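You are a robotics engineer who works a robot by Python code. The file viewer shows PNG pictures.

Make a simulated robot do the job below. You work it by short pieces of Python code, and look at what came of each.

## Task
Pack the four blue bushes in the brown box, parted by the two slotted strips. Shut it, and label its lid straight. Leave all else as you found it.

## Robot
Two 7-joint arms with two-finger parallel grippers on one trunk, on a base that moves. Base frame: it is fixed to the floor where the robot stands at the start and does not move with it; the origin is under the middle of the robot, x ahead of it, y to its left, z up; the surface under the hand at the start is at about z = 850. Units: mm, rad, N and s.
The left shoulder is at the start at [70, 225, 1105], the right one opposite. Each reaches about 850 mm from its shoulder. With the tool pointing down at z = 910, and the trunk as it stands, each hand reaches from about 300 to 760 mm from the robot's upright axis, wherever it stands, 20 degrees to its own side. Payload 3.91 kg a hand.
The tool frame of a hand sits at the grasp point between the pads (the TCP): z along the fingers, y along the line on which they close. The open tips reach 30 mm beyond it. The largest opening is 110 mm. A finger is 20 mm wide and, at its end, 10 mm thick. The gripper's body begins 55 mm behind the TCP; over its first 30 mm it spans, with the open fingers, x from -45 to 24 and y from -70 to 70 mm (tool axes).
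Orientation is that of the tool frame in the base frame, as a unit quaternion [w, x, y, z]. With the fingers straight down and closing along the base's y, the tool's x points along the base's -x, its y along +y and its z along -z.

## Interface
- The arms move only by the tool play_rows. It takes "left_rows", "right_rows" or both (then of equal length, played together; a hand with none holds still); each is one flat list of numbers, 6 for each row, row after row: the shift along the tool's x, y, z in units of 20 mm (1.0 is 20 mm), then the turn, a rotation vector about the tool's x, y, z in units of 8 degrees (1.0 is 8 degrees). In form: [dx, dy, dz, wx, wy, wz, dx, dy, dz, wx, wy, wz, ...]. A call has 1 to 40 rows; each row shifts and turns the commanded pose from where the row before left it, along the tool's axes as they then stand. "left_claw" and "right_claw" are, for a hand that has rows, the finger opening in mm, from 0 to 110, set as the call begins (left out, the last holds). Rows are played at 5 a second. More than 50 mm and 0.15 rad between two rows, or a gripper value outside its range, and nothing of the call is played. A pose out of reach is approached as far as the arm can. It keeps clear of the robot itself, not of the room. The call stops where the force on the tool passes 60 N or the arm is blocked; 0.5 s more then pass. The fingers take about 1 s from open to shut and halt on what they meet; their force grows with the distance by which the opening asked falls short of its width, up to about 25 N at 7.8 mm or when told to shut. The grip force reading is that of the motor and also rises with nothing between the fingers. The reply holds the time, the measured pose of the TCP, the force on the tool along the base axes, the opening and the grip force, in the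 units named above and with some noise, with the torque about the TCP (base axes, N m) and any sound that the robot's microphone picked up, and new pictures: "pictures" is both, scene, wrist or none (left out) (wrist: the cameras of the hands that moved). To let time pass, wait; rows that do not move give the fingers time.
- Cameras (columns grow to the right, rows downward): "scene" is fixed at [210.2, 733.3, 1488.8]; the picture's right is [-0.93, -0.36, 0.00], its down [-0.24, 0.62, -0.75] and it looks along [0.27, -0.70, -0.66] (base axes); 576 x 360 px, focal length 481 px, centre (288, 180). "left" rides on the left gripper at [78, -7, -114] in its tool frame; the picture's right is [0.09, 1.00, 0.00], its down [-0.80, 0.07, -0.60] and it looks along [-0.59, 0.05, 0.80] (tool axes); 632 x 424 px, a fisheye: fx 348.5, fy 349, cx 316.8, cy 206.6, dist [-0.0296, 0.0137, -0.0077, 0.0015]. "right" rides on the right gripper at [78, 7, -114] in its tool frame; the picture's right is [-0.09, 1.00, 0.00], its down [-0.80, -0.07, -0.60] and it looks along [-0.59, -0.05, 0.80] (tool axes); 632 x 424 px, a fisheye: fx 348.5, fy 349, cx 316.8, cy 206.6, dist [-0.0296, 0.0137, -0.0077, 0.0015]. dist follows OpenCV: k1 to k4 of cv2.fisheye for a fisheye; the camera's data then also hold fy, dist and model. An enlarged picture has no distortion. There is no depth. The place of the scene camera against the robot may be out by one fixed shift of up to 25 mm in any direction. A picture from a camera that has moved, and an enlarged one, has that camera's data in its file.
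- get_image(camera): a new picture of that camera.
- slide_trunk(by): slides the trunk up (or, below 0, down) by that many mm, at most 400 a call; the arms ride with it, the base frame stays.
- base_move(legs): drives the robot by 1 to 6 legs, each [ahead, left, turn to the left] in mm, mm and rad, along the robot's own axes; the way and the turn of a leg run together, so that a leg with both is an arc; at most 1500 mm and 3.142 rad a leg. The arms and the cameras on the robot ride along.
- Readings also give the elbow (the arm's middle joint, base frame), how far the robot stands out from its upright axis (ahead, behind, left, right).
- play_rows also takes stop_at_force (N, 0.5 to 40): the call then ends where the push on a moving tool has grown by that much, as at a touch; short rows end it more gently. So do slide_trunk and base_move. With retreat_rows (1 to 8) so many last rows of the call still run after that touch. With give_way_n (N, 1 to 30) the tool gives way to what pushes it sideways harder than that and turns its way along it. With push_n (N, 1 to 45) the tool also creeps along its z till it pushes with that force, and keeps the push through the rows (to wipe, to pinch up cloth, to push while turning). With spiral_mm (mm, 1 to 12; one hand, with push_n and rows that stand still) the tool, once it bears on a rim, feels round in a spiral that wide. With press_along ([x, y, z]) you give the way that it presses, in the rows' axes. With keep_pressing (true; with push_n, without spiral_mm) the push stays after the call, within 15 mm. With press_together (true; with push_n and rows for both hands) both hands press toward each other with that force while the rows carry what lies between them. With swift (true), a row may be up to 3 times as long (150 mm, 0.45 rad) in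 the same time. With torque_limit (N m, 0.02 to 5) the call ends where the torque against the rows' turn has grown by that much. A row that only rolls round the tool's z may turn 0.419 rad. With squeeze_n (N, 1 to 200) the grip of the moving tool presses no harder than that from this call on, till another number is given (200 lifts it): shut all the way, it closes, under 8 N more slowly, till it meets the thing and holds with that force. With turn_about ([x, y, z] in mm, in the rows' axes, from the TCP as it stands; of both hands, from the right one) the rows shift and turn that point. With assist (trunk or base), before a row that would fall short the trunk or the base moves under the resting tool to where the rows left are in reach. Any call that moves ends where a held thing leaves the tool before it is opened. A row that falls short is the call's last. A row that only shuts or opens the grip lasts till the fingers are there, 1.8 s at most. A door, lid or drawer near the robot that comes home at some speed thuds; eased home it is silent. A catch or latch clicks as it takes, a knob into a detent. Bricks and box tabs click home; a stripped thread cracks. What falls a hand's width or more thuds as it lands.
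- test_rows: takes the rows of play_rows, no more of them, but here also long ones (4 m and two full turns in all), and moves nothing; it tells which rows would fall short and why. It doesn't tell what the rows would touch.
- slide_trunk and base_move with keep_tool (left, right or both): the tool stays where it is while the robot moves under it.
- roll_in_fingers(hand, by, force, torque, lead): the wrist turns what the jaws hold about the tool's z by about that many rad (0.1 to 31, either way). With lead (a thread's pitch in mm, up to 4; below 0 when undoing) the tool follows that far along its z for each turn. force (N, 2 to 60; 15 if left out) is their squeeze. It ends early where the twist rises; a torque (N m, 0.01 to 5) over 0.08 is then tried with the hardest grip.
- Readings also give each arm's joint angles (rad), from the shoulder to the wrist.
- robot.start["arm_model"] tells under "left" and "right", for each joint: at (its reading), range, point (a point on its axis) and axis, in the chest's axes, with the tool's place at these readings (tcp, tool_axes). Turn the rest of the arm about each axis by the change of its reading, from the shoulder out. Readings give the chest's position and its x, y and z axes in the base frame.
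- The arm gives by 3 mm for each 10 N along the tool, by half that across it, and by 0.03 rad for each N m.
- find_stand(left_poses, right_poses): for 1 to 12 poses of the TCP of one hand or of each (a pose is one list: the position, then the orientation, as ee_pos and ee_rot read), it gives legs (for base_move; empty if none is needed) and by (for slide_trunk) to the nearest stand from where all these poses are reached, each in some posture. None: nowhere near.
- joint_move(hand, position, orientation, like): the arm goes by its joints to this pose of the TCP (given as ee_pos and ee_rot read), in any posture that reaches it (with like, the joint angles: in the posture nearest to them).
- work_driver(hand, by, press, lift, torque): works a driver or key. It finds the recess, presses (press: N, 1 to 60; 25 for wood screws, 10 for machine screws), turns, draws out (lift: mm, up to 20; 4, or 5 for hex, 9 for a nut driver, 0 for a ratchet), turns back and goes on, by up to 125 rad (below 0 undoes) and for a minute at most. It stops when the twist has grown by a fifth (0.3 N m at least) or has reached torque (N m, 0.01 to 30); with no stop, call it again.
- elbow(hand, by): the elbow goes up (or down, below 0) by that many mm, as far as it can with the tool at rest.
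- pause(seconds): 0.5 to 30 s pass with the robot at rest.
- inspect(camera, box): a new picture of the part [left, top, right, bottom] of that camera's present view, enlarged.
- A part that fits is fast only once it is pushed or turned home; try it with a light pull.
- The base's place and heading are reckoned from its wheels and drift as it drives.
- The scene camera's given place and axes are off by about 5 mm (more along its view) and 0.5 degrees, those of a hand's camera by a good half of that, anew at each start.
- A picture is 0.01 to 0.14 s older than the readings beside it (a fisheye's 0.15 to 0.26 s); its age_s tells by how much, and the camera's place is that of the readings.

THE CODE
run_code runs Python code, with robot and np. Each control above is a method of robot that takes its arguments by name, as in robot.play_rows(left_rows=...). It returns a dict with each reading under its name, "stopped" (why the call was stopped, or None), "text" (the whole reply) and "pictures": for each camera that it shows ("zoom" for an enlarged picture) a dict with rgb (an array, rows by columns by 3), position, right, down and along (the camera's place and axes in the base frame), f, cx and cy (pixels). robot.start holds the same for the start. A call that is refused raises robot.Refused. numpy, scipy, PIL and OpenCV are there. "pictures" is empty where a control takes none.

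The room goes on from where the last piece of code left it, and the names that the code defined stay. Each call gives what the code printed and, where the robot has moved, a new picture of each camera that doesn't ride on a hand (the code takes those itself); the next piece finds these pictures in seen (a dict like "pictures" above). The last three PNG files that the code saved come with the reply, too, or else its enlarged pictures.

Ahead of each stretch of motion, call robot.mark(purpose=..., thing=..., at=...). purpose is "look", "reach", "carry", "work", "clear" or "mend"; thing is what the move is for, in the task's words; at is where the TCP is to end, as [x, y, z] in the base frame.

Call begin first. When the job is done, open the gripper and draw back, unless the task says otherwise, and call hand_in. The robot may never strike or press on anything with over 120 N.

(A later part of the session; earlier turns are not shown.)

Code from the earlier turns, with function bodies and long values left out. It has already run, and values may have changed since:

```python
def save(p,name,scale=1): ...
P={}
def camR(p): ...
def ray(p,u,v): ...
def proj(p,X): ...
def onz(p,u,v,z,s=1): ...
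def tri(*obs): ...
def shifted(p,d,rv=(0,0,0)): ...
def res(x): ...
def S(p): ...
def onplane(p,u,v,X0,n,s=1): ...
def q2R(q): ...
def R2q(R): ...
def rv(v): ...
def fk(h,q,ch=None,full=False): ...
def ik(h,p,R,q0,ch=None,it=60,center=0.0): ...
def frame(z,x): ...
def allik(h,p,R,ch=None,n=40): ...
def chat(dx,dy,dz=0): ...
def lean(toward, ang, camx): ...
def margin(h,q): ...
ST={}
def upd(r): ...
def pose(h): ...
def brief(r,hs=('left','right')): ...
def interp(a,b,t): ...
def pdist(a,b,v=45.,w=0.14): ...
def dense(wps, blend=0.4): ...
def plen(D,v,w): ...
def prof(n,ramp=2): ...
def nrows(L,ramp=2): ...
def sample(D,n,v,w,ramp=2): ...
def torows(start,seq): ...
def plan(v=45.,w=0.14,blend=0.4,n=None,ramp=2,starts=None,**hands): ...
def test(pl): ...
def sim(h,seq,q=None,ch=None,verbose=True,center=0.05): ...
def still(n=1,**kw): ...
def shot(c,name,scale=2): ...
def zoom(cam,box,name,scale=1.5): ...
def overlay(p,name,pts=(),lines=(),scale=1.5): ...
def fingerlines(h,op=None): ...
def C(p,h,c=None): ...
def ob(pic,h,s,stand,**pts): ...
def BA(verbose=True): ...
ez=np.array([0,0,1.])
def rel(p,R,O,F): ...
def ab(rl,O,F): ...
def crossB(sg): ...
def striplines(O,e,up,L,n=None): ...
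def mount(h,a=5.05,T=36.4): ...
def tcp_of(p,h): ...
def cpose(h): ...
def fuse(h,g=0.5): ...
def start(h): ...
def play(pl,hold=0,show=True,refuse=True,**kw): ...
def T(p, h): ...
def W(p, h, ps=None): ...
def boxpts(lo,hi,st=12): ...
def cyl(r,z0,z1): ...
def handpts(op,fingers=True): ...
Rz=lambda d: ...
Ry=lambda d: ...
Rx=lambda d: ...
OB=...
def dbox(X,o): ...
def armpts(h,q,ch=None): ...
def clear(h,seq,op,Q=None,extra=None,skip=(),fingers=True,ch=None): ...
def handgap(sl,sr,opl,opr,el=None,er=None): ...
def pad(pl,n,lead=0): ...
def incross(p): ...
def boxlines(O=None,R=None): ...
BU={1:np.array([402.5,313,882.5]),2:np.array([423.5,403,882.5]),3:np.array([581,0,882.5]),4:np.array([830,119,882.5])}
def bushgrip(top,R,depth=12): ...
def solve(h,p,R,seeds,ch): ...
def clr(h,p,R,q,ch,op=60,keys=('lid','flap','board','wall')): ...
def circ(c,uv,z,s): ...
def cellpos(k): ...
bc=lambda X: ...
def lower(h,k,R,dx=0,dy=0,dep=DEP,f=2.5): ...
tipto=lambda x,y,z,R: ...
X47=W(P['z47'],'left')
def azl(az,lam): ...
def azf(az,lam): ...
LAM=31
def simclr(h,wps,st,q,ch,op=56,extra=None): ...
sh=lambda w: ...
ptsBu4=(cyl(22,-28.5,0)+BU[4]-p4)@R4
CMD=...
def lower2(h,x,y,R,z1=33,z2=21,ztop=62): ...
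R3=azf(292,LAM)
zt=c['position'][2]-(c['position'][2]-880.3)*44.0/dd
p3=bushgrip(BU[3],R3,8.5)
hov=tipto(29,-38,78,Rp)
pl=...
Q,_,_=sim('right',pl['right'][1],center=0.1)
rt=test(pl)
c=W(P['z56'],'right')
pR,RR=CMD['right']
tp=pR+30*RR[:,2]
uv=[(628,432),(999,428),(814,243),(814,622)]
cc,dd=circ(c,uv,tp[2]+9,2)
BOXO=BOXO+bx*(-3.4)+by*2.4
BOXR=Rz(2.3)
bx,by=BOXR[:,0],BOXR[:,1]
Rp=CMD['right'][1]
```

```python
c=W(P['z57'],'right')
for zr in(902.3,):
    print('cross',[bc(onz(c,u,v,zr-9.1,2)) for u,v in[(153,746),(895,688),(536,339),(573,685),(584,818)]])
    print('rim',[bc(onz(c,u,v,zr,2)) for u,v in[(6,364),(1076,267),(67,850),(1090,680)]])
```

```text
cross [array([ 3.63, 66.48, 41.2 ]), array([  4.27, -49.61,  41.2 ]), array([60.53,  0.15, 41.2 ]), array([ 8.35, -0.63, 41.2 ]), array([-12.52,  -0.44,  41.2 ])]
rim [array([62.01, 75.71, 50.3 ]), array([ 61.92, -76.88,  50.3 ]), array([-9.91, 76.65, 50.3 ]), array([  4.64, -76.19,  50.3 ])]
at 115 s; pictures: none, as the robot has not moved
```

```python
robot.mark(purpose='carry',thing='blue bush 3 into its cell',at=list(tipto(34,-39,33,Rp)[0]))
r=play(plan(right=[tipto(34,-39,49,Rp),tipto(34,-39,32.8,Rp)],v=5,ramp=1,blend=0.2),stop_at_force=2.5)
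if r['stopped'] is None:
    pR,RR=CMD['right']
    robot.mark(purpose='clear',thing='blue bush 3',at=list(pR+ez*90))
    r=still(2,right_claw=47.5)
    r=play(plan(right=[(pR+ez*25-bx*2,RR),(pR+ez*100-bx*22,RR)],v=20,ramp=2),hold=2)
    zoom('right',[130,60,480,300],'z58',2)
```

```text
t 117.0 stopped None
  right [ 469.8 -120.4  910.1] z [ 0.52  0.02 -0.86] x [0.86 0.03 0.52] F [0.1, 0.5, 0.9] T [0.0, 0.06, -0.02] open 43.3 12.7 
     q [ 1.79  0.1  -2.27  1.99 -0.98 -0.59  0.22] elb [409.3, -330.6, 1333.7]
  >> right joints allow a turn about the tool's z of: [3.142, -3.491]
  err right [-0.25  0.65 -0.42] [ 1.55 -0.17  0.62] [0.1  0.   0.05]
t 118.1 stopped None
  right [ 470.  -120.   909.8] z [ 0.52  0.02 -0.85] x [0.85 0.03 0.52] F [0.2, 0.4, -0.1] T [0.04, 0.01, 0.01] open 47.2 0.1 
     q [ 1.78  0.1  -2.27  1.99 -0.98 -0.6   0.23] elb [408.4, -334.1, 1333.4]
  >> right joints allow a turn about the tool's z of: [3.142, -3.491]
t 120.2 stopped None
  right [ 449.3 -121.2 1008.1] z [ 0.52  0.03 -0.85] x [0.85 0.03 0.52] F [-0.8, 0.0, 0.6] T [0.0, 0.01, 0.03] open 47.2 0.1 
     q [ 2.    0.18 -2.07  2.21 -1.18 -0.41  0.38] elb [389.7, -351.3, 1397.6]
  >> right joints allow a turn about the tool's z of: [2.618, -3.491]
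  err right [ 1.04  0.67 -2.45] [-0.47 -0.86 -0.45] [ 0.26 -0.48  0.21]
at 120 s; pictures: scene, z58.png
```

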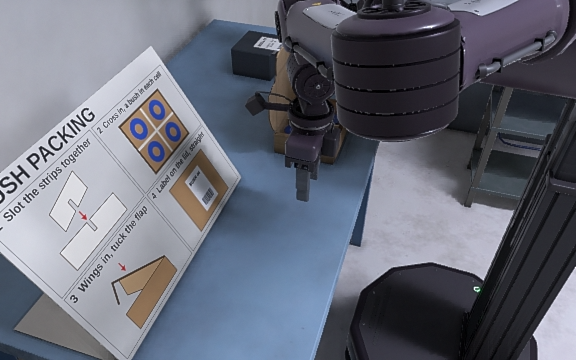

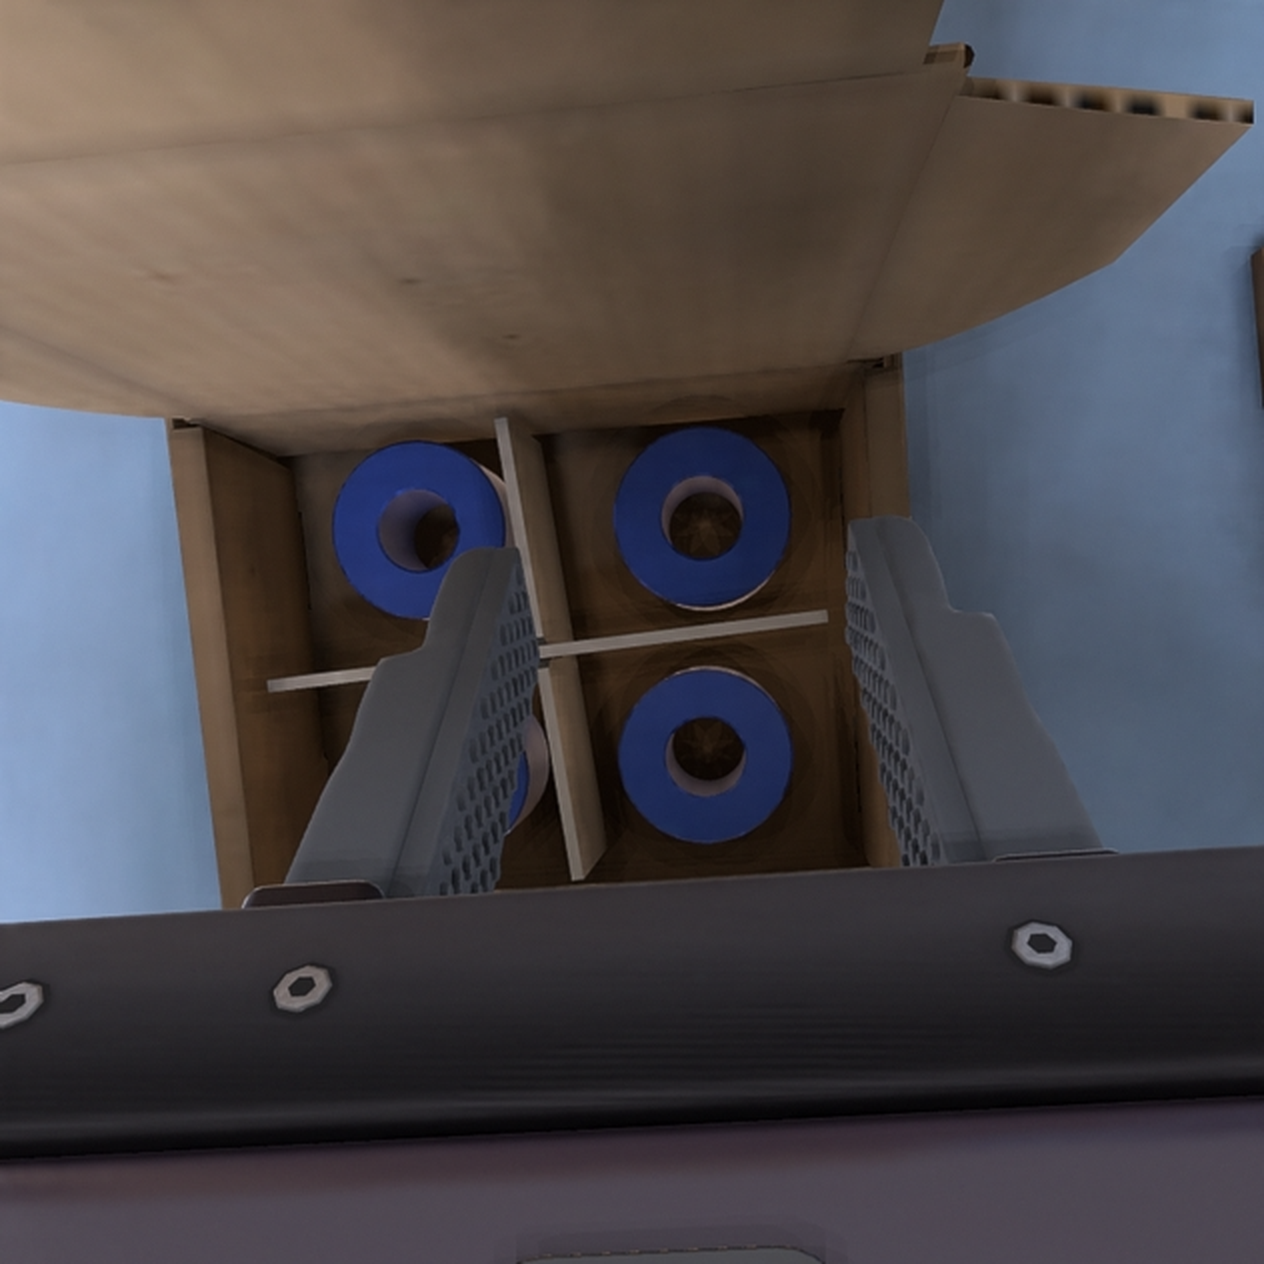

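```python
c=W(P['z58'],'right')
print('cross',[bc(onz(c,u,v,893.2,2)) for u,v in[(268,686),(827,617),(502,419),(577,879)]])
print('rim',[bc(onz(c,u,v,902.3,2)) for u,v in[(203,428),(864,375),(253,885),(872,515),(897,865)]])
print('bushes',[bc(onz(c,u,v,883.5,2)) for u,v in[(418,530),(702,517),(705,756)]])
zoom('right',[380,0,632,200],'z59',2); zoom('right',[0,20,260,240],'z60',2); shot('left','l9',1.5)
```

```text
cross [array([ 1.03, 69.62, 41.2 ]), array([  6.99, -68.08,  41.2 ]), array([59.8,  5.5, 41.2]), array([-52.45,  -2.46,  41.2 ])]
rim [array([61.99, 73.73, 50.3 ]), array([ 60.26, -79.07,  50.3 ]), array([-46.47,  74.97,  50.3 ]), array([ 29.17, -78.95,  50.3 ]), array([-52.19, -79.8 ,  50.3 ])]
bushes [array([36.74, 31.17, 31.5 ]), array([ 33.98, -39.93,  31.5 ]), array([-25.34, -36.1 ,  31.5 ])]
at 120 s; pictures: z59.png, z60.png, l9.png
```

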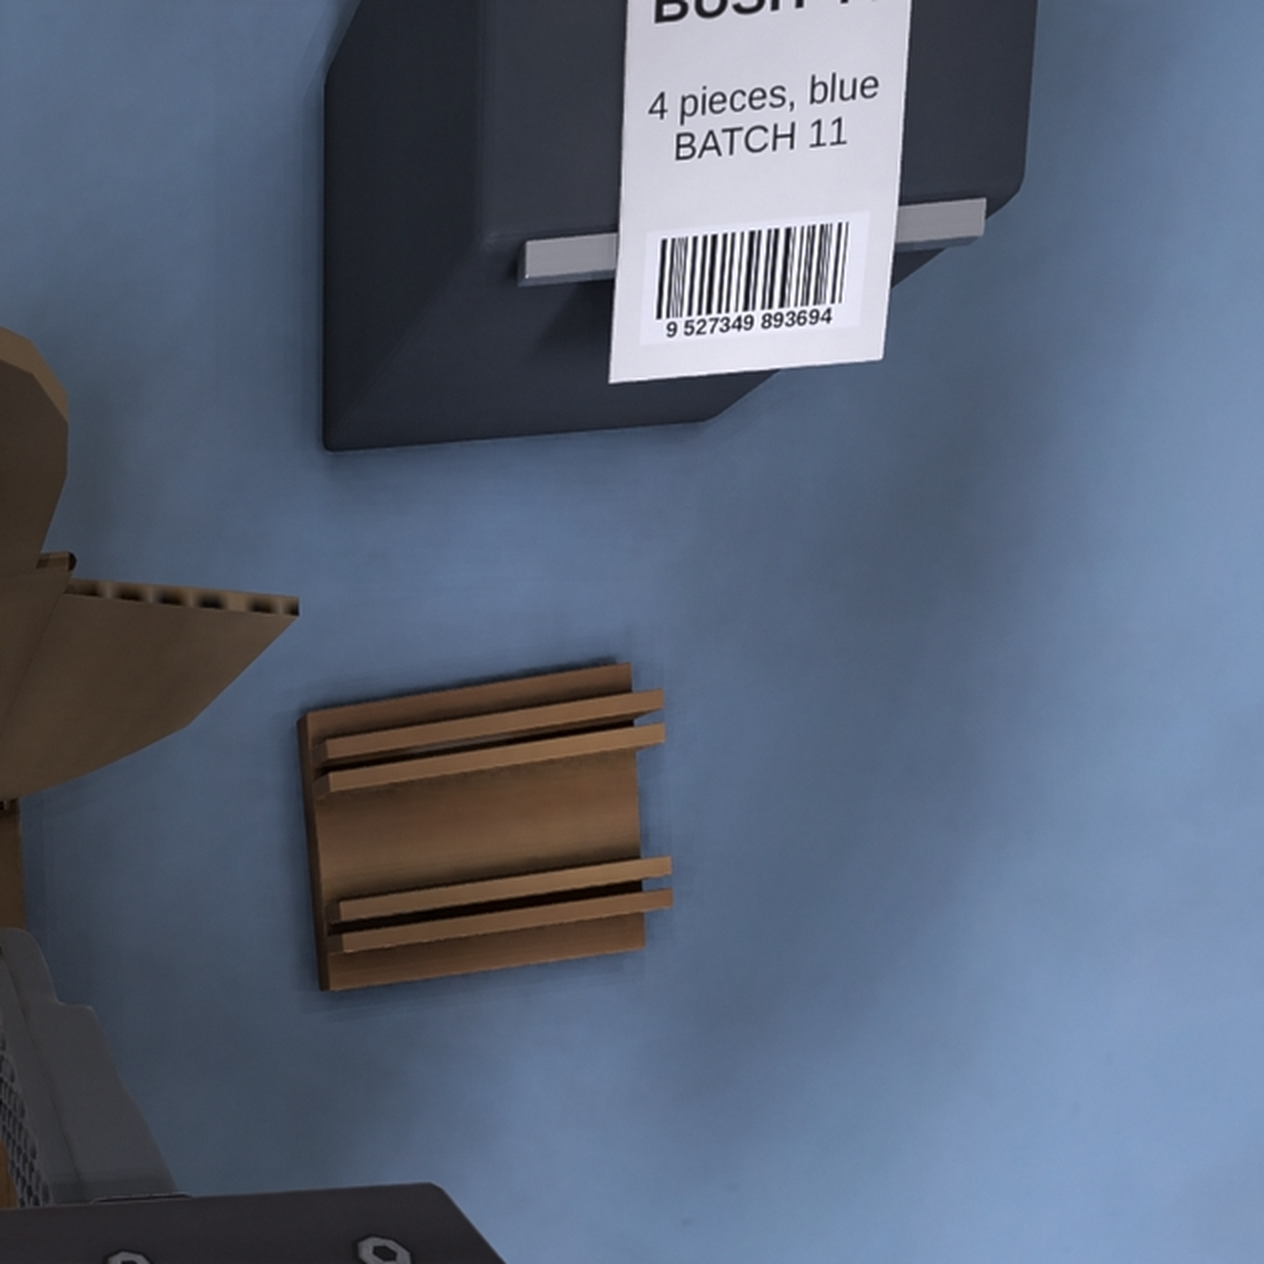

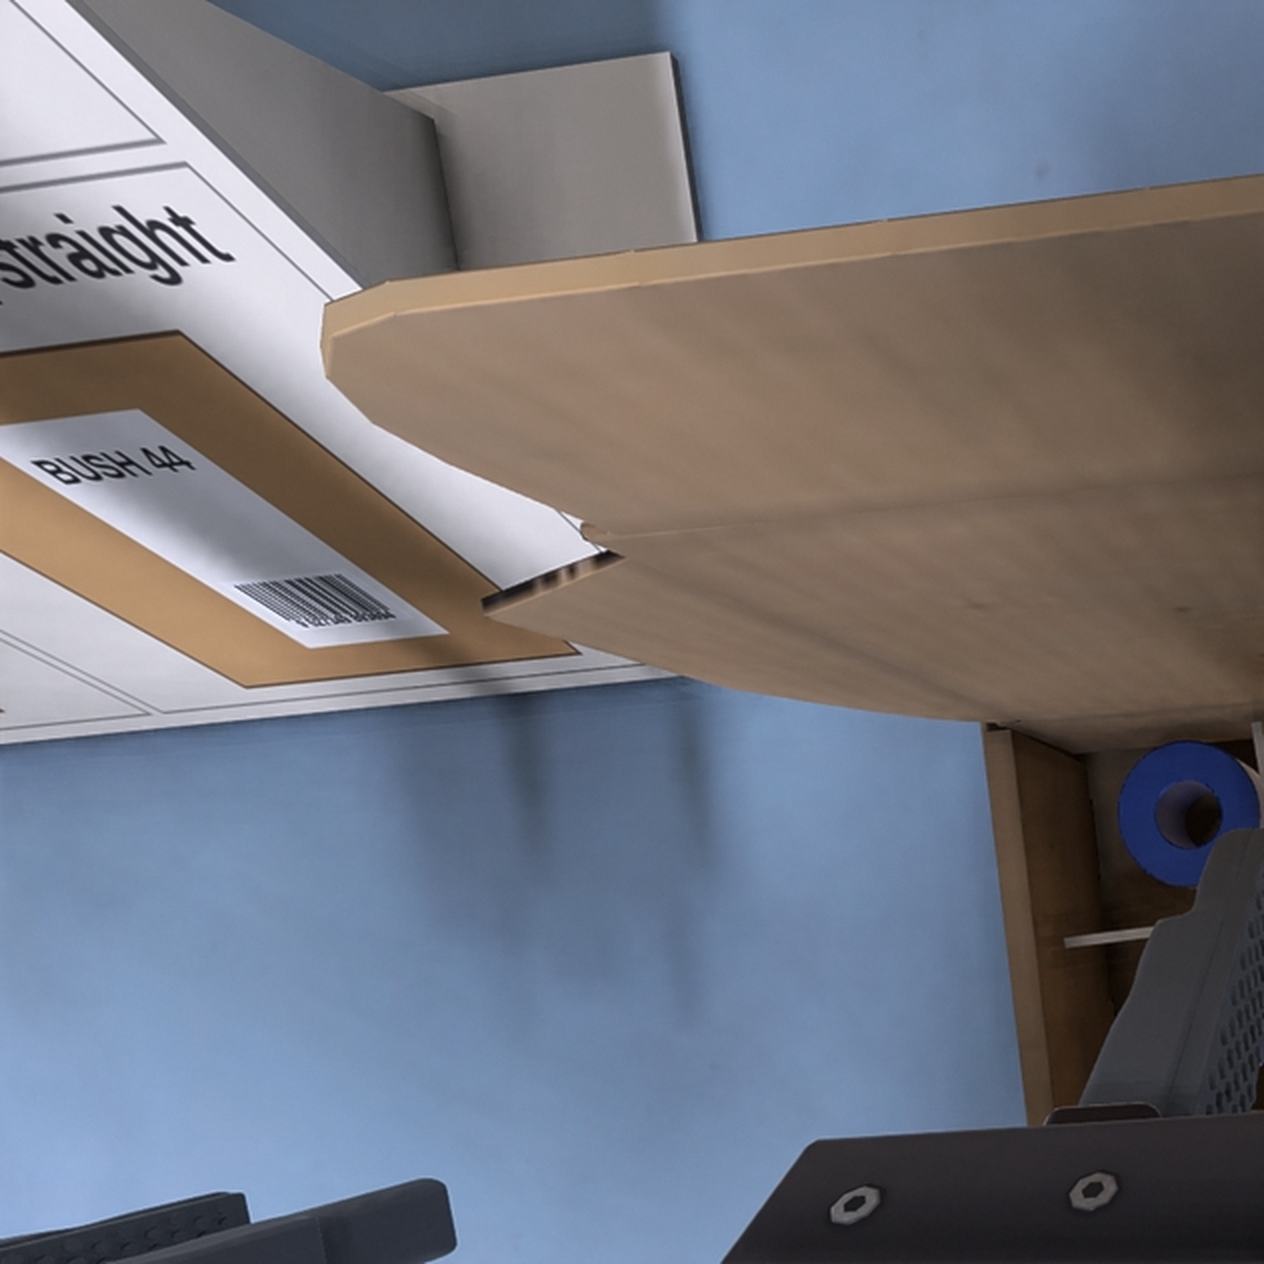

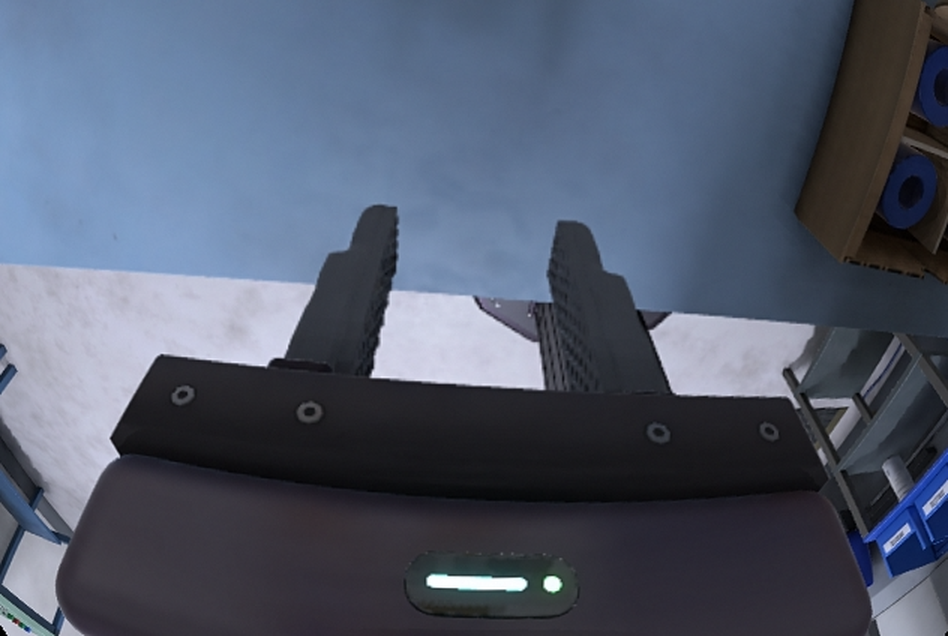

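```python
BOXO=BOXO+by*(-2.4); 
for k in['lid','flap','box']: OB[k]=(BOXO,BOXR)+OB[k][2:]
c58=W(P['z58'],'right'); c60=W(P['z60'],'right')
def onlid(c,u,v,x=63.3): return bc(onplane(c,u,v,BOXO+bx*x,bx,2))
print('R wing tip',onlid(c58,1253,124),'root',onlid(c58,958,95),'lid corner',onlid(c58,966,70),'flap side',onlid(c58,922,68),'crease low',onlid(c58,850,360),'wing pt',onlid(c58,1114,262),'wing low',onlid(c58,905,345))
print('L wing tip',onlid(c60,485,613),'root',onlid(c60,625,556),'lid corner',onlid(c60,590,541),'flap top',onlid(c60,640,286),onlid(c60,1263,213),'flap crease',onlid(c60,1263,474))
c55=C(P['z55'],'right'); c55=shifted(c55,-by*2.0)
print('tri R tip',bc(tri((c58,1253,124,2),(c55,1162,410,2))[0]),'root',bc(tri((c58,958,95,2),(c55,860,377,2))[0]),'corner',bc(tri((c58,966,70,2),(c55,877,337,2))[0]))
c47=X47; print('left cam earlier: tip',)
```

```text
R wing tip [  63.3  -112.44  154.22] root [ 63.3  -72.65 169.82] lid corner [ 63.3  -72.37 175.21] flap side [ 63.3  -67.43 176.62] crease low [ 63.3  -73.49  52.46] wing pt [  63.3  -112.99  104.29] wing low [ 63.3  -84.25  61.15]
L wing tip [ 63.3  108.24 157.84] root [ 63.3   70.59 171.75] lid corner [ 63.3   70.45 177.  ] flap top [ 63.3   22.33 218.99] [ 63.3  -31.94 218.61] flap crease [ 63.3  -22.77 175.69]
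tri R tip [  64.28 -113.19  152.83] root [ 64.64 -73.15 167.44] corner [ 63.69 -72.14 175.41]
left cam earlier: tip
at 120 s; pictures: none, as the robot has not moved
```

```python
Rp=lean(-bx,LAM,bx)
robot.mark(purpose='mend',thing='cross of slotted strips, to the middle of the box',at=list(tipto(-16,0.3,39,Rp)[0]))
pl=plan(right=[tipto(-16,0.3,62,Rp),tipto(-16,0.3,39.3,Rp)],v=20,blend=0.9); rt=test(pl)
if 'every row' in rt['text']:
    r=play(pl,hold=1,right_claw=22)
    zoom('right',[130,60,500,300],'z61',2)
```

```text
TEST n= 8 every row is in reach
t 122.7 stopped None
  right [420.  -84.6 914.6] z [ 0.52  0.02 -0.85] x [0.85 0.03 0.52] F [0.5, -0.5, 0.0] T [-0.01, 0.03, -0.02] open 22.2 0.1 
     q [ 1.78 -0.08 -2.2   2.04 -1.15 -0.58  0.49] elb [409.0, -277.3, 1330.5]
  >> right joints allow a turn about the tool's z of: [2.618, -1.571]
  err right [ 1.39  1.65 -2.42] [ 1.61  0.34 -0.22] [ 0.08 -0.21 -0.02]
at 123 s; pictures: scene, z61.png
```

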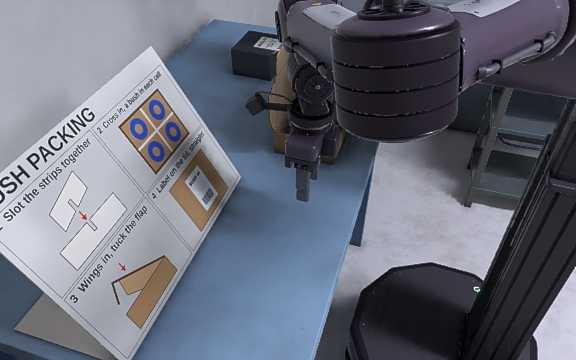

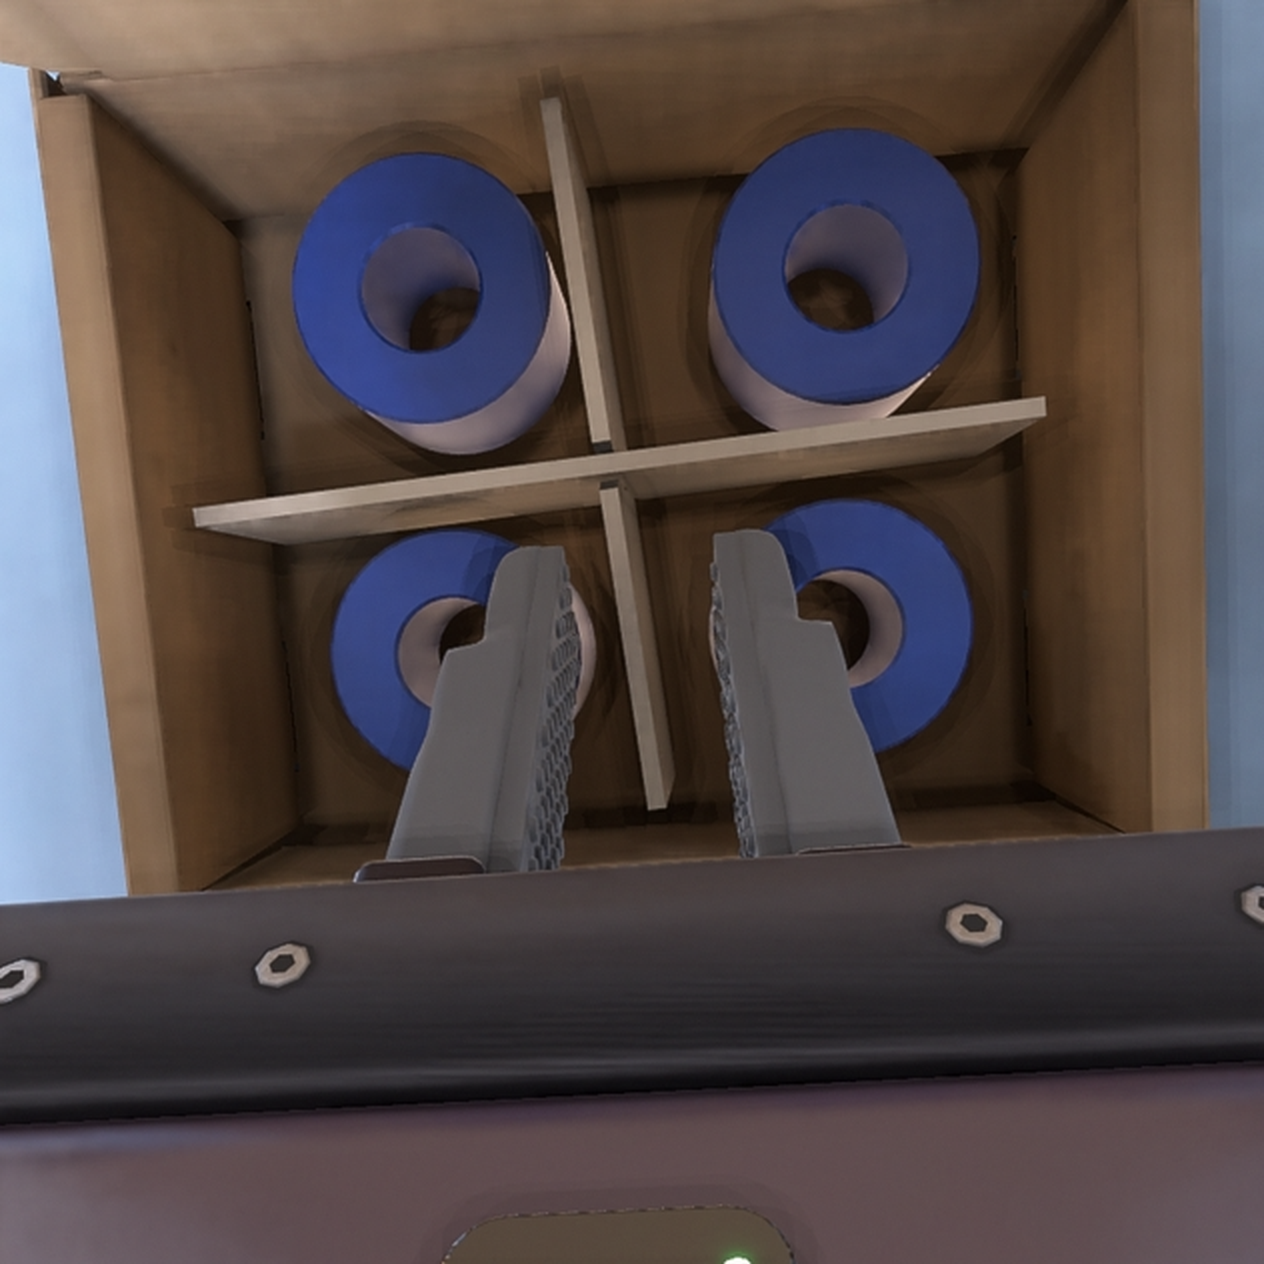

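```python
c=W(P['z61'],'right')
for zr in(902.3,903.8):
    X=[bc(onz(c,u,v,zr-9.1,2)) for u,v in[(193,517),(1046,406),(550,98),(657,809)]]; Wl=[bc(onz(c,u,v,zr,2)) for u,v in[(134,500),(1144,400),(87,96),(178,888),(1151,830)]]
    print('cross',X,'\nrim',Wl)
pR,RR=CMD['right']; print('tip',bc(pR+30*RR[:,2]))
```

```text
cross [array([ 2.37, 73.35, 41.2 ]), array([  8.52, -64.75,  41.2 ]), array([61.45,  9.19, 41.2 ]), array([-51.25,   0.75,  41.2 ])] 
rim [array([ 4.32, 77.92, 50.3 ]), array([  6.47, -75.59,  50.3 ]), array([63.74, 77.52, 50.3 ]), array([-57.34,  78.52,  50.3 ]), array([-57.93, -75.1 ,  50.3 ])]
cross [array([ 2.14, 72.62, 42.7 ]), array([  8.24, -64.2 ,  42.7 ]), array([60.67,  9.05, 42.7 ]), array([-50.98,   0.69,  42.7 ])] 
rim [array([ 4.06, 77.1 , 51.8 ]), array([  6.19, -74.91,  51.8 ]), array([62.89, 76.7 , 51.8 ]), array([-56.99,  77.69,  51.8 ]), array([-57.57, -74.42,  51.8 ])]
tip [-15.51   0.59  38.92]
at 123 s; pictures: none, as the robot has not moved
```

```python
r=play(plan(right=[(pR+by*0.5,RR)],n=1),hold=2,right_claw=1.5)
zoom('right',[130,60,500,300],'z62',2)
```

```text
t 124.1 stopped None
  right [418.8 -85.2 916.3] z [ 0.52  0.02 -0.85] x [0.85 0.03 0.52] F [0.5, -0.8, -0.8] T [0.01, 0.01, -0.01] open 1.9 24.9 
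     q [ 1.78 -0.08 -2.2   2.04 -1.15 -0.58  0.49] elb [406.0, -278.5, 1330.2]
  >> right joints allow a turn about the tool's z of: [2.618, -1.571]
  err right [-0.24  0.25 -0.32] [ 0.18 -0.18 -0.43] [-0.04 -0.16 -0.07]
at 124 s; pictures: scene, z62.png
```

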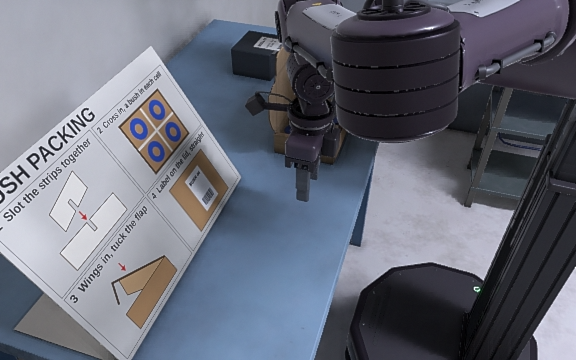

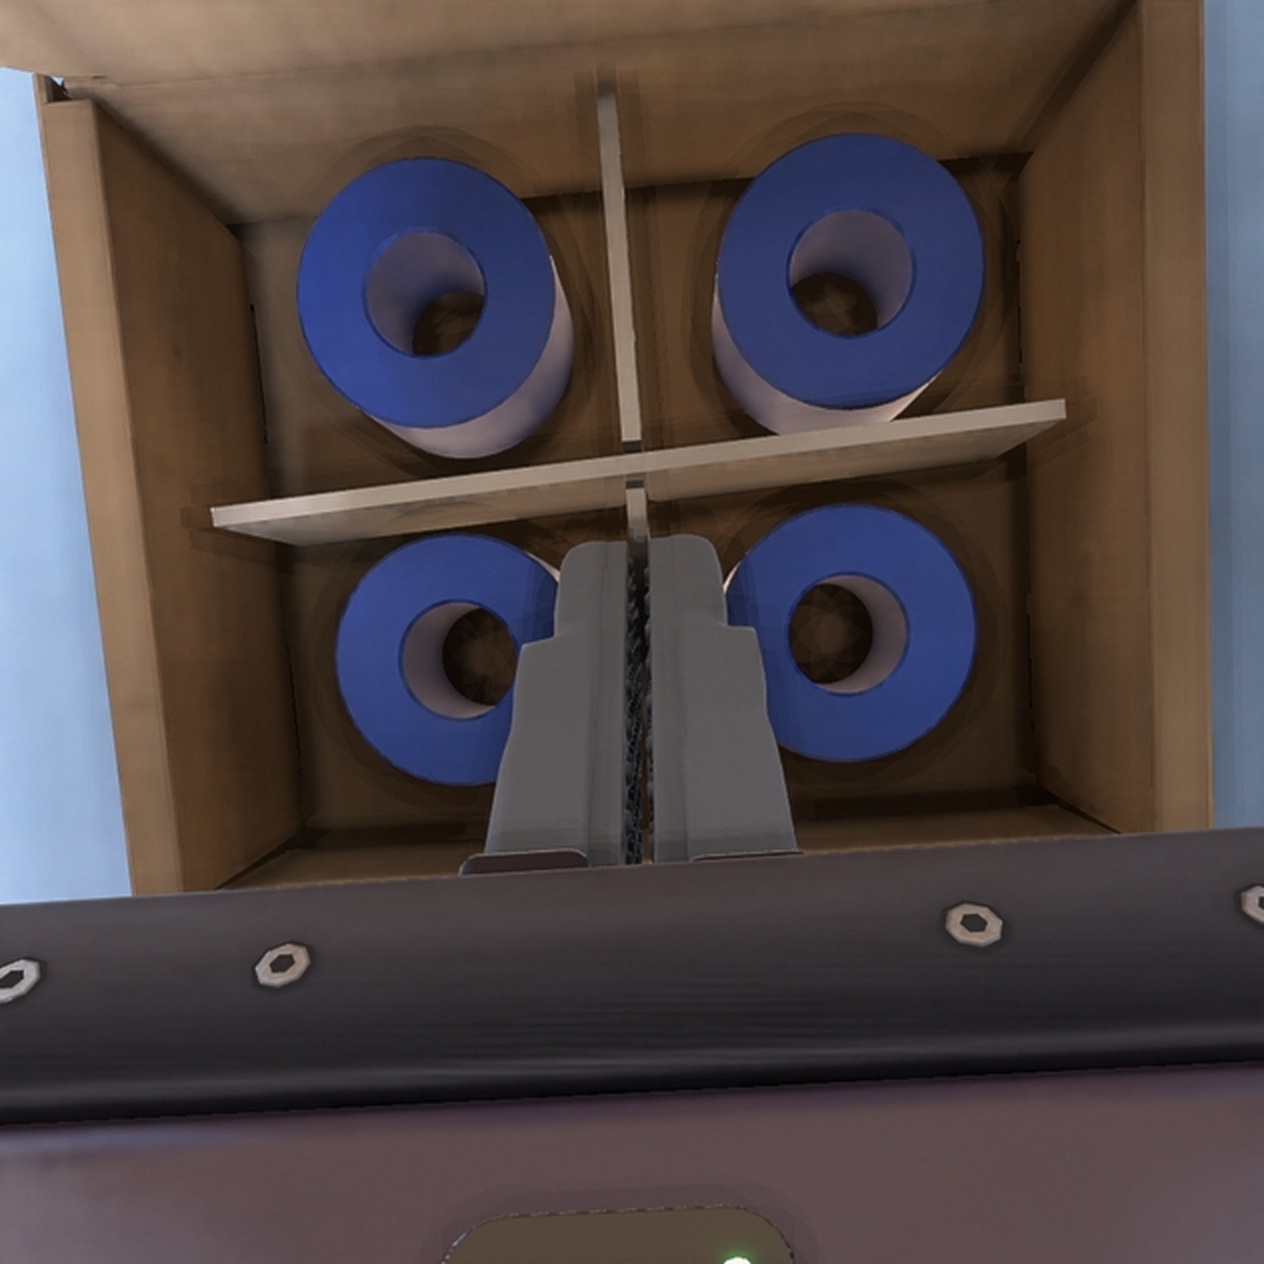

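```python
c=W(P['z62'],'right')
X=[bc(onz(c,u,v,893.4,2)) for u,v in[(211,517),(1066,408),(606,95)]]; Wl=[bc(onz(c,u,v,902.5,2)) for u,v in[(137,500),(1148,400),(92,101),(181,888),(1155,830)]]
print('cross',X,'\nrim',Wl)
BOXO=BOXO+by*(Wl[0][1]+Wl[1][1])/2+bx*((Wl[2][0]-61.5)*0.5); BOXR=Rz(2.1); bx,by=BOXR[:,0],BOXR[:,1]
for k in['lid','flap','box']: OB[k]=(BOXO,BOXR)+OB[k][2:]
def bw(x,y,z): return BOXO+BOXR@np.array([x,y,z],float)
XL=64.8; YC=72.0
def wingpose(s,phi,dz=0,w=31,ztip=141):
    # s=+1 left wing, -1 right wing; pinch from above, camera over the crease
    f=np.radians(phi); d=s*by*np.cos(f)-bx*np.sin(f)
    return bw(XL,s*YC,ztip+30+dz)+d*w,frame(-ez,-d)
pR,RR=CMD['right']
w0=wingpose(-1,0)
pl=plan(right=[(pR+ez*60,RR),(bw(-20,-120,235),interp((pR,RR),w0,0.75)[1]),(bw(15,-108,232),w0[1]),wingpose(-1,0,36)],blend=0.6)
Q,_,_=sim('right',pl['right'][1],center=0.1); clear('right',pl['right'][1],18,Q); rt=test(pl)
seq=[wingpose(-1,0,z) for z in(20,0)]+[wingpose(-1,f) for f in range(8,130,8)]
Q,_,_=sim('right',seq,q=Q[-1],center=0.1); clear('right',seq,3,Q,skip=('lid',))
test({'right':(pl['right'][0],pl['right'][1][1::2]+pl['right'][1][-1:]+seq)})
```

```text
cross [array([ 2.09, 70.7 , 41.4 ]), array([  7.91, -67.21,  41.4 ]), array([60.92,  0.96, 41.4 ])] 
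rim [array([ 4.24, 77.78, 50.5 ]), array([  6.36, -75.54,  50.5 ]), array([62.82, 77.2 , 50.5 ]), array([-57.28,  78.34,  50.5 ]), array([-57.9 , -75.05,  50.5 ])]
sim right maxerr 0.0 min margin 0.21 [ 2.03  0.53 -1.98  2.3  -1.11 -0.15 -0.55] end [ 2.07  0.42 -2.08  1.77 -1.2   0.39 -1.87]
clear right {'lid': (8.0, 15), 'flap': (21.0, 15), 'box': (-3.0, 0), 'table': (48.0, 0)}
TEST n= 16 every row is in reach
sim right maxerr 0.0 min margin 0.24 [ 1.94  0.44 -1.99  1.83 -1.23  0.25 -0.83] end [ 1.93  0.32 -1.98  1.77 -1.22  0.28  0.48]
clear right {'flap': (-0.0, 17)}
TEST n= 27 every row is in reach
at 124 s; pictures: scene
```

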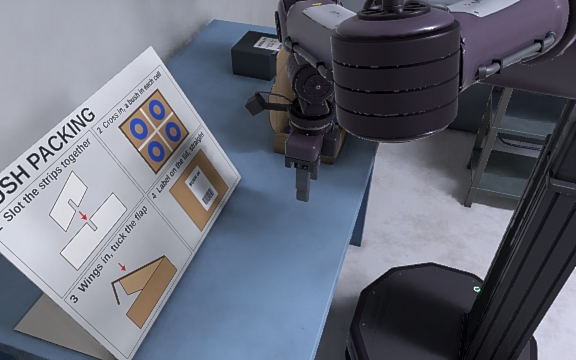

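```python
robot.mark(purpose='clear',thing='cross of slotted strips',at=list(pR+ez*60))
r=still(2,right_claw=17)
robot.mark(purpose='reach',thing="brown box's right wing",at=list(w0[0]))
r=play(pl,hold=2)
shot('right','r10'); zoom('right',[196,20,456,280],'z63',2)
```

```text
t 125.1 stopped None
  right [418.6 -85.4 916. ] z [ 0.52  0.02 -0.86] x [0.85 0.04 0.52] F [0.0, -0.6, 0.3] T [0.06, -0.01, 0.0] open 16.8 0.0 
     q [ 1.78 -0.08 -2.2   2.04 -1.15 -0.58  0.49] elb [406.0, -278.5, 1330.2]
  >> right joints allow a turn about the tool's z of: [2.618, -1.571]
t 129.0 stopped None
  right [ 519.5 -183.5 1060.5] z [ 0.01 -0.   -1.  ] x [-0.04  1.   -0.  ] F [0.2, 0.1, -0.2] T [0.01, -0.01, -0.02] open 16.8 0.1 
     q [ 2.2   0.34 -2.23  1.8  -1.03  0.47 -1.79] elb [353.2, -401.7, 1437.8]
  >> right joints allow a turn about the tool's z of: [4.887, -1.396]
  err right [0.31 1.2  1.5 ] [-0.05  1.14  2.33] [-0.16 -0.33  0.17]
at 129 s; pictures: scene, r10.png, z63.png
```

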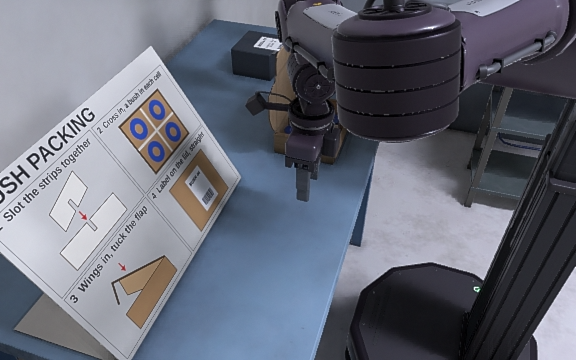

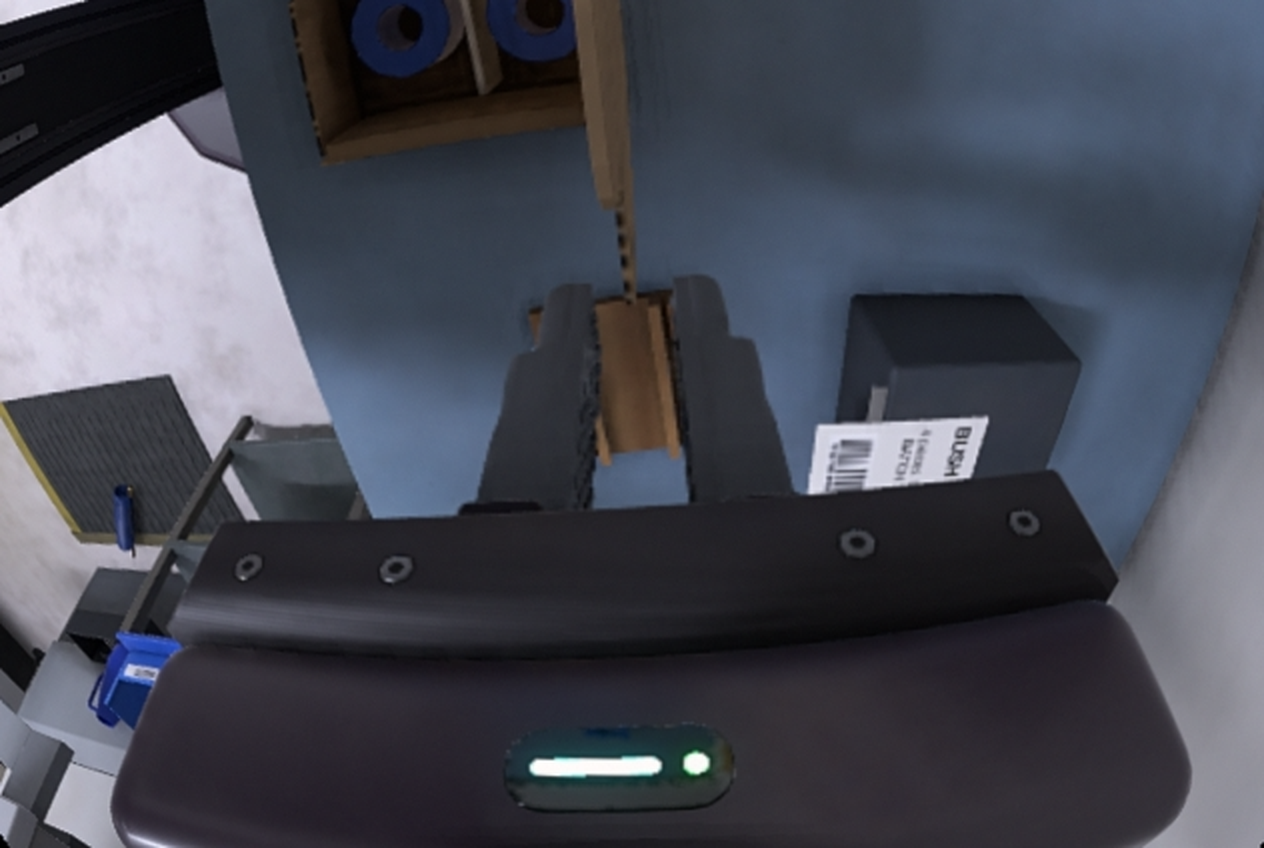

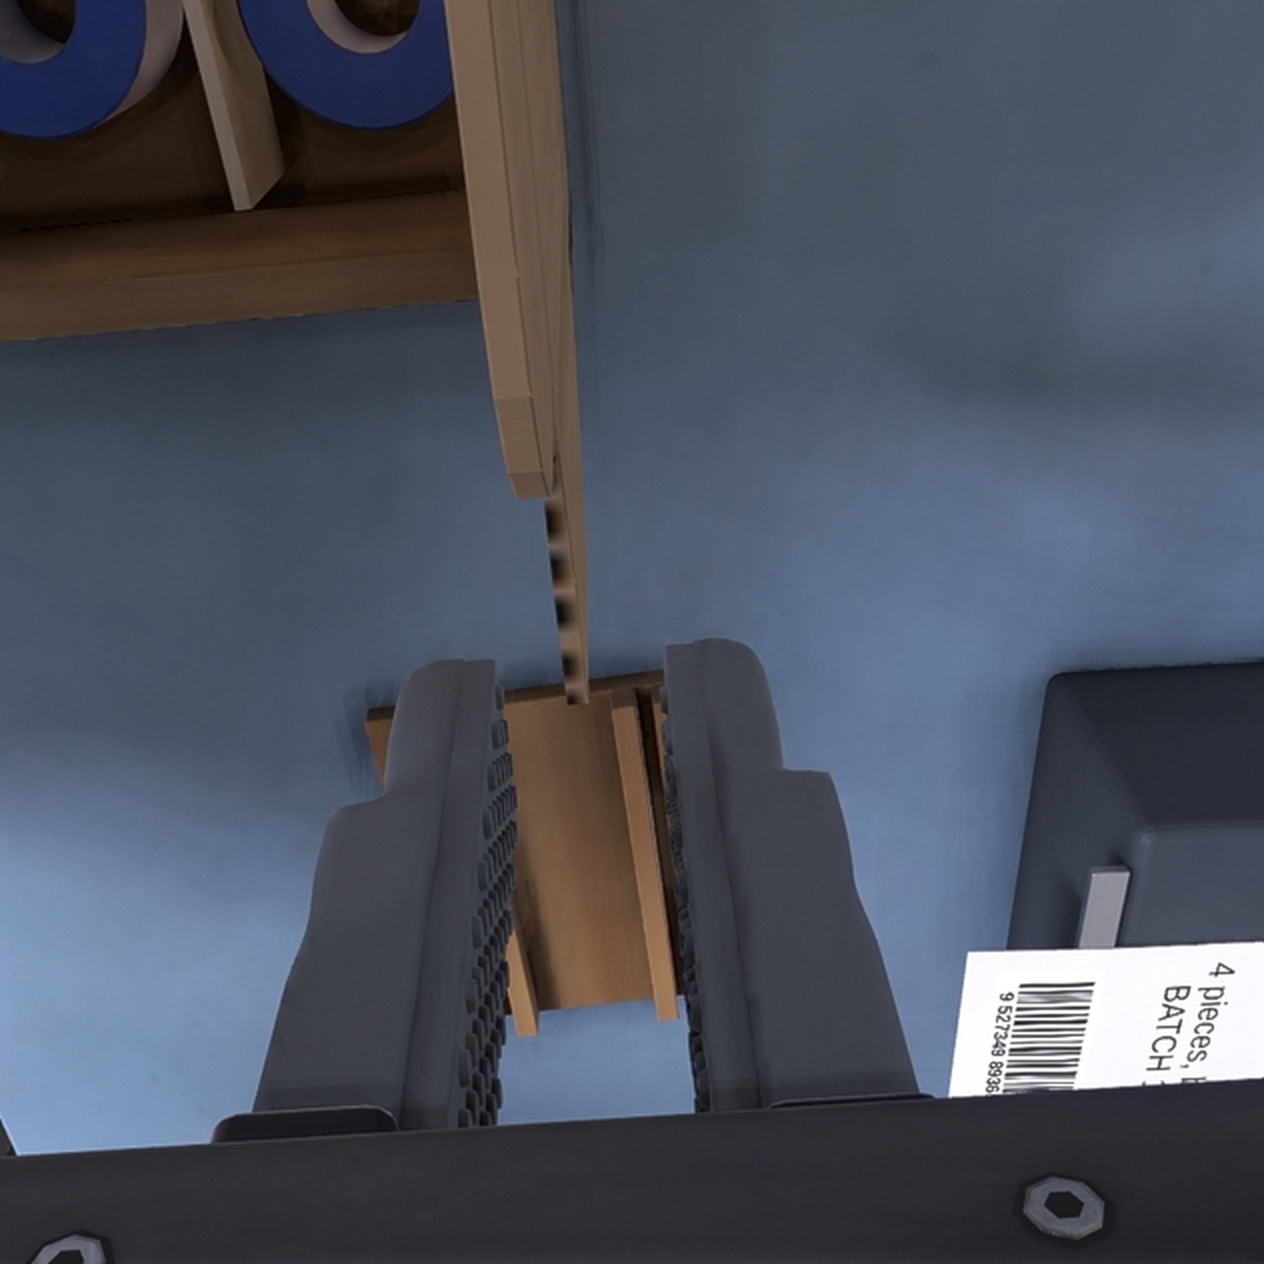

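```python
c=W(P['z63'],'right'); tipw=bc(onz(c,577,704,852+154.5,2)); print('tip',tipw,'mid',bc(onz(c,556,510,852+166,2)),'flap top',bc(onz(c,512,398,852+219,2)),bc(onz(c,470,0,852+219,2)))
dyw=tipw[1]+112.3; dxw=tipw[0]-XL; print(dxw,dyw)
WOFF=bx*dxw+by*dyw*0.7
wp=lambda s,phi,dz=0:(wingpose(s,phi,dz)[0]+WOFF,wingpose(s,phi,dz)[1])
r=play(plan(right=[wp(-1,0)],v=15))
r=still(2,right_claw=1.5)
def arc(h,s,f0,f1,rate=7.5,ramp=1):
    n=nrows(abs(f1-f0)/rate,ramp); return {h:(CMD[h],[wp(s,f0+(f1-f0)*t) for t in prof(n,ramp)[0]])}
robot.mark(purpose='work',thing="fold the brown box's right wing in",at=list(wp(-1,120)[0]))
r=play(arc('right',-1,0,70),hold=2)
shot('right','r11'); zoom('right',[130,20,500,280],'z64',2)
```

```text
tip [  63.09 -111.68  154.5 ] mid [ 63.4  -81.25 166.  ] flap top [ 63.6  -53.26 219.  ] [ 63.77 -29.72 219.  ]
-1.711093467652141 0.6234290714946553
t 130.4 stopped None
  right [ 516.9 -185.2 1022.5] z [ 0.01 -0.   -1.  ] x [-0.04  1.   -0.  ] F [0.1, 0.3, 0.6] T [0.0, -0.01, -0.01] open 16.8 0.1 
     q [ 2.1   0.35 -2.23  1.8  -1.01  0.38 -1.79] elb [367.4, -404.0, 1416.7]
  >> right joints allow a turn about the tool's z of: [4.887, -1.396]
  err right [-0.57 -0.87 -0.5 ] [-0.29 -0.45  0.34] [-0.16 -0.33  0.17]
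t 131.3 stopped None
  right [ 516.8 -183.9 1023.4] z [ 0.01 -0.   -1.  ] x [-0.04  1.   -0.  ] F [0.8, -0.3, 0.4] T [0.0, -0.09, -0.03] open 1.8 25.5 
     q [ 2.1   0.35 -2.23  1.8  -1.01  0.37 -1.79] elb [365.9, -404.0, 1415.6]
  >> right joints allow a turn about the tool's z of: [4.887, -1.396]
t 134.0 stopped None
  right [ 487.2 -164.  1022.2] z [ 0.  0. -1.] x [0.93 0.38 0.  ] F [-0.9, -1.2, 2.1] T [0.0, -0.06, 0.02] open 2.0 25.1 
     q [ 1.96  0.4  -2.01  1.85 -1.2   0.26 -0.54] elb [375.4, -416.9, 1379.5]
  >> right joints allow a turn about the tool's z of: [3.491, -2.618]
  err right [-0.41  1.01 -0.8 ] [-0.33  1.63  1.28] [0.   0.   0.05]
at 134 s; pictures: scene, r11.png, z64.png
```

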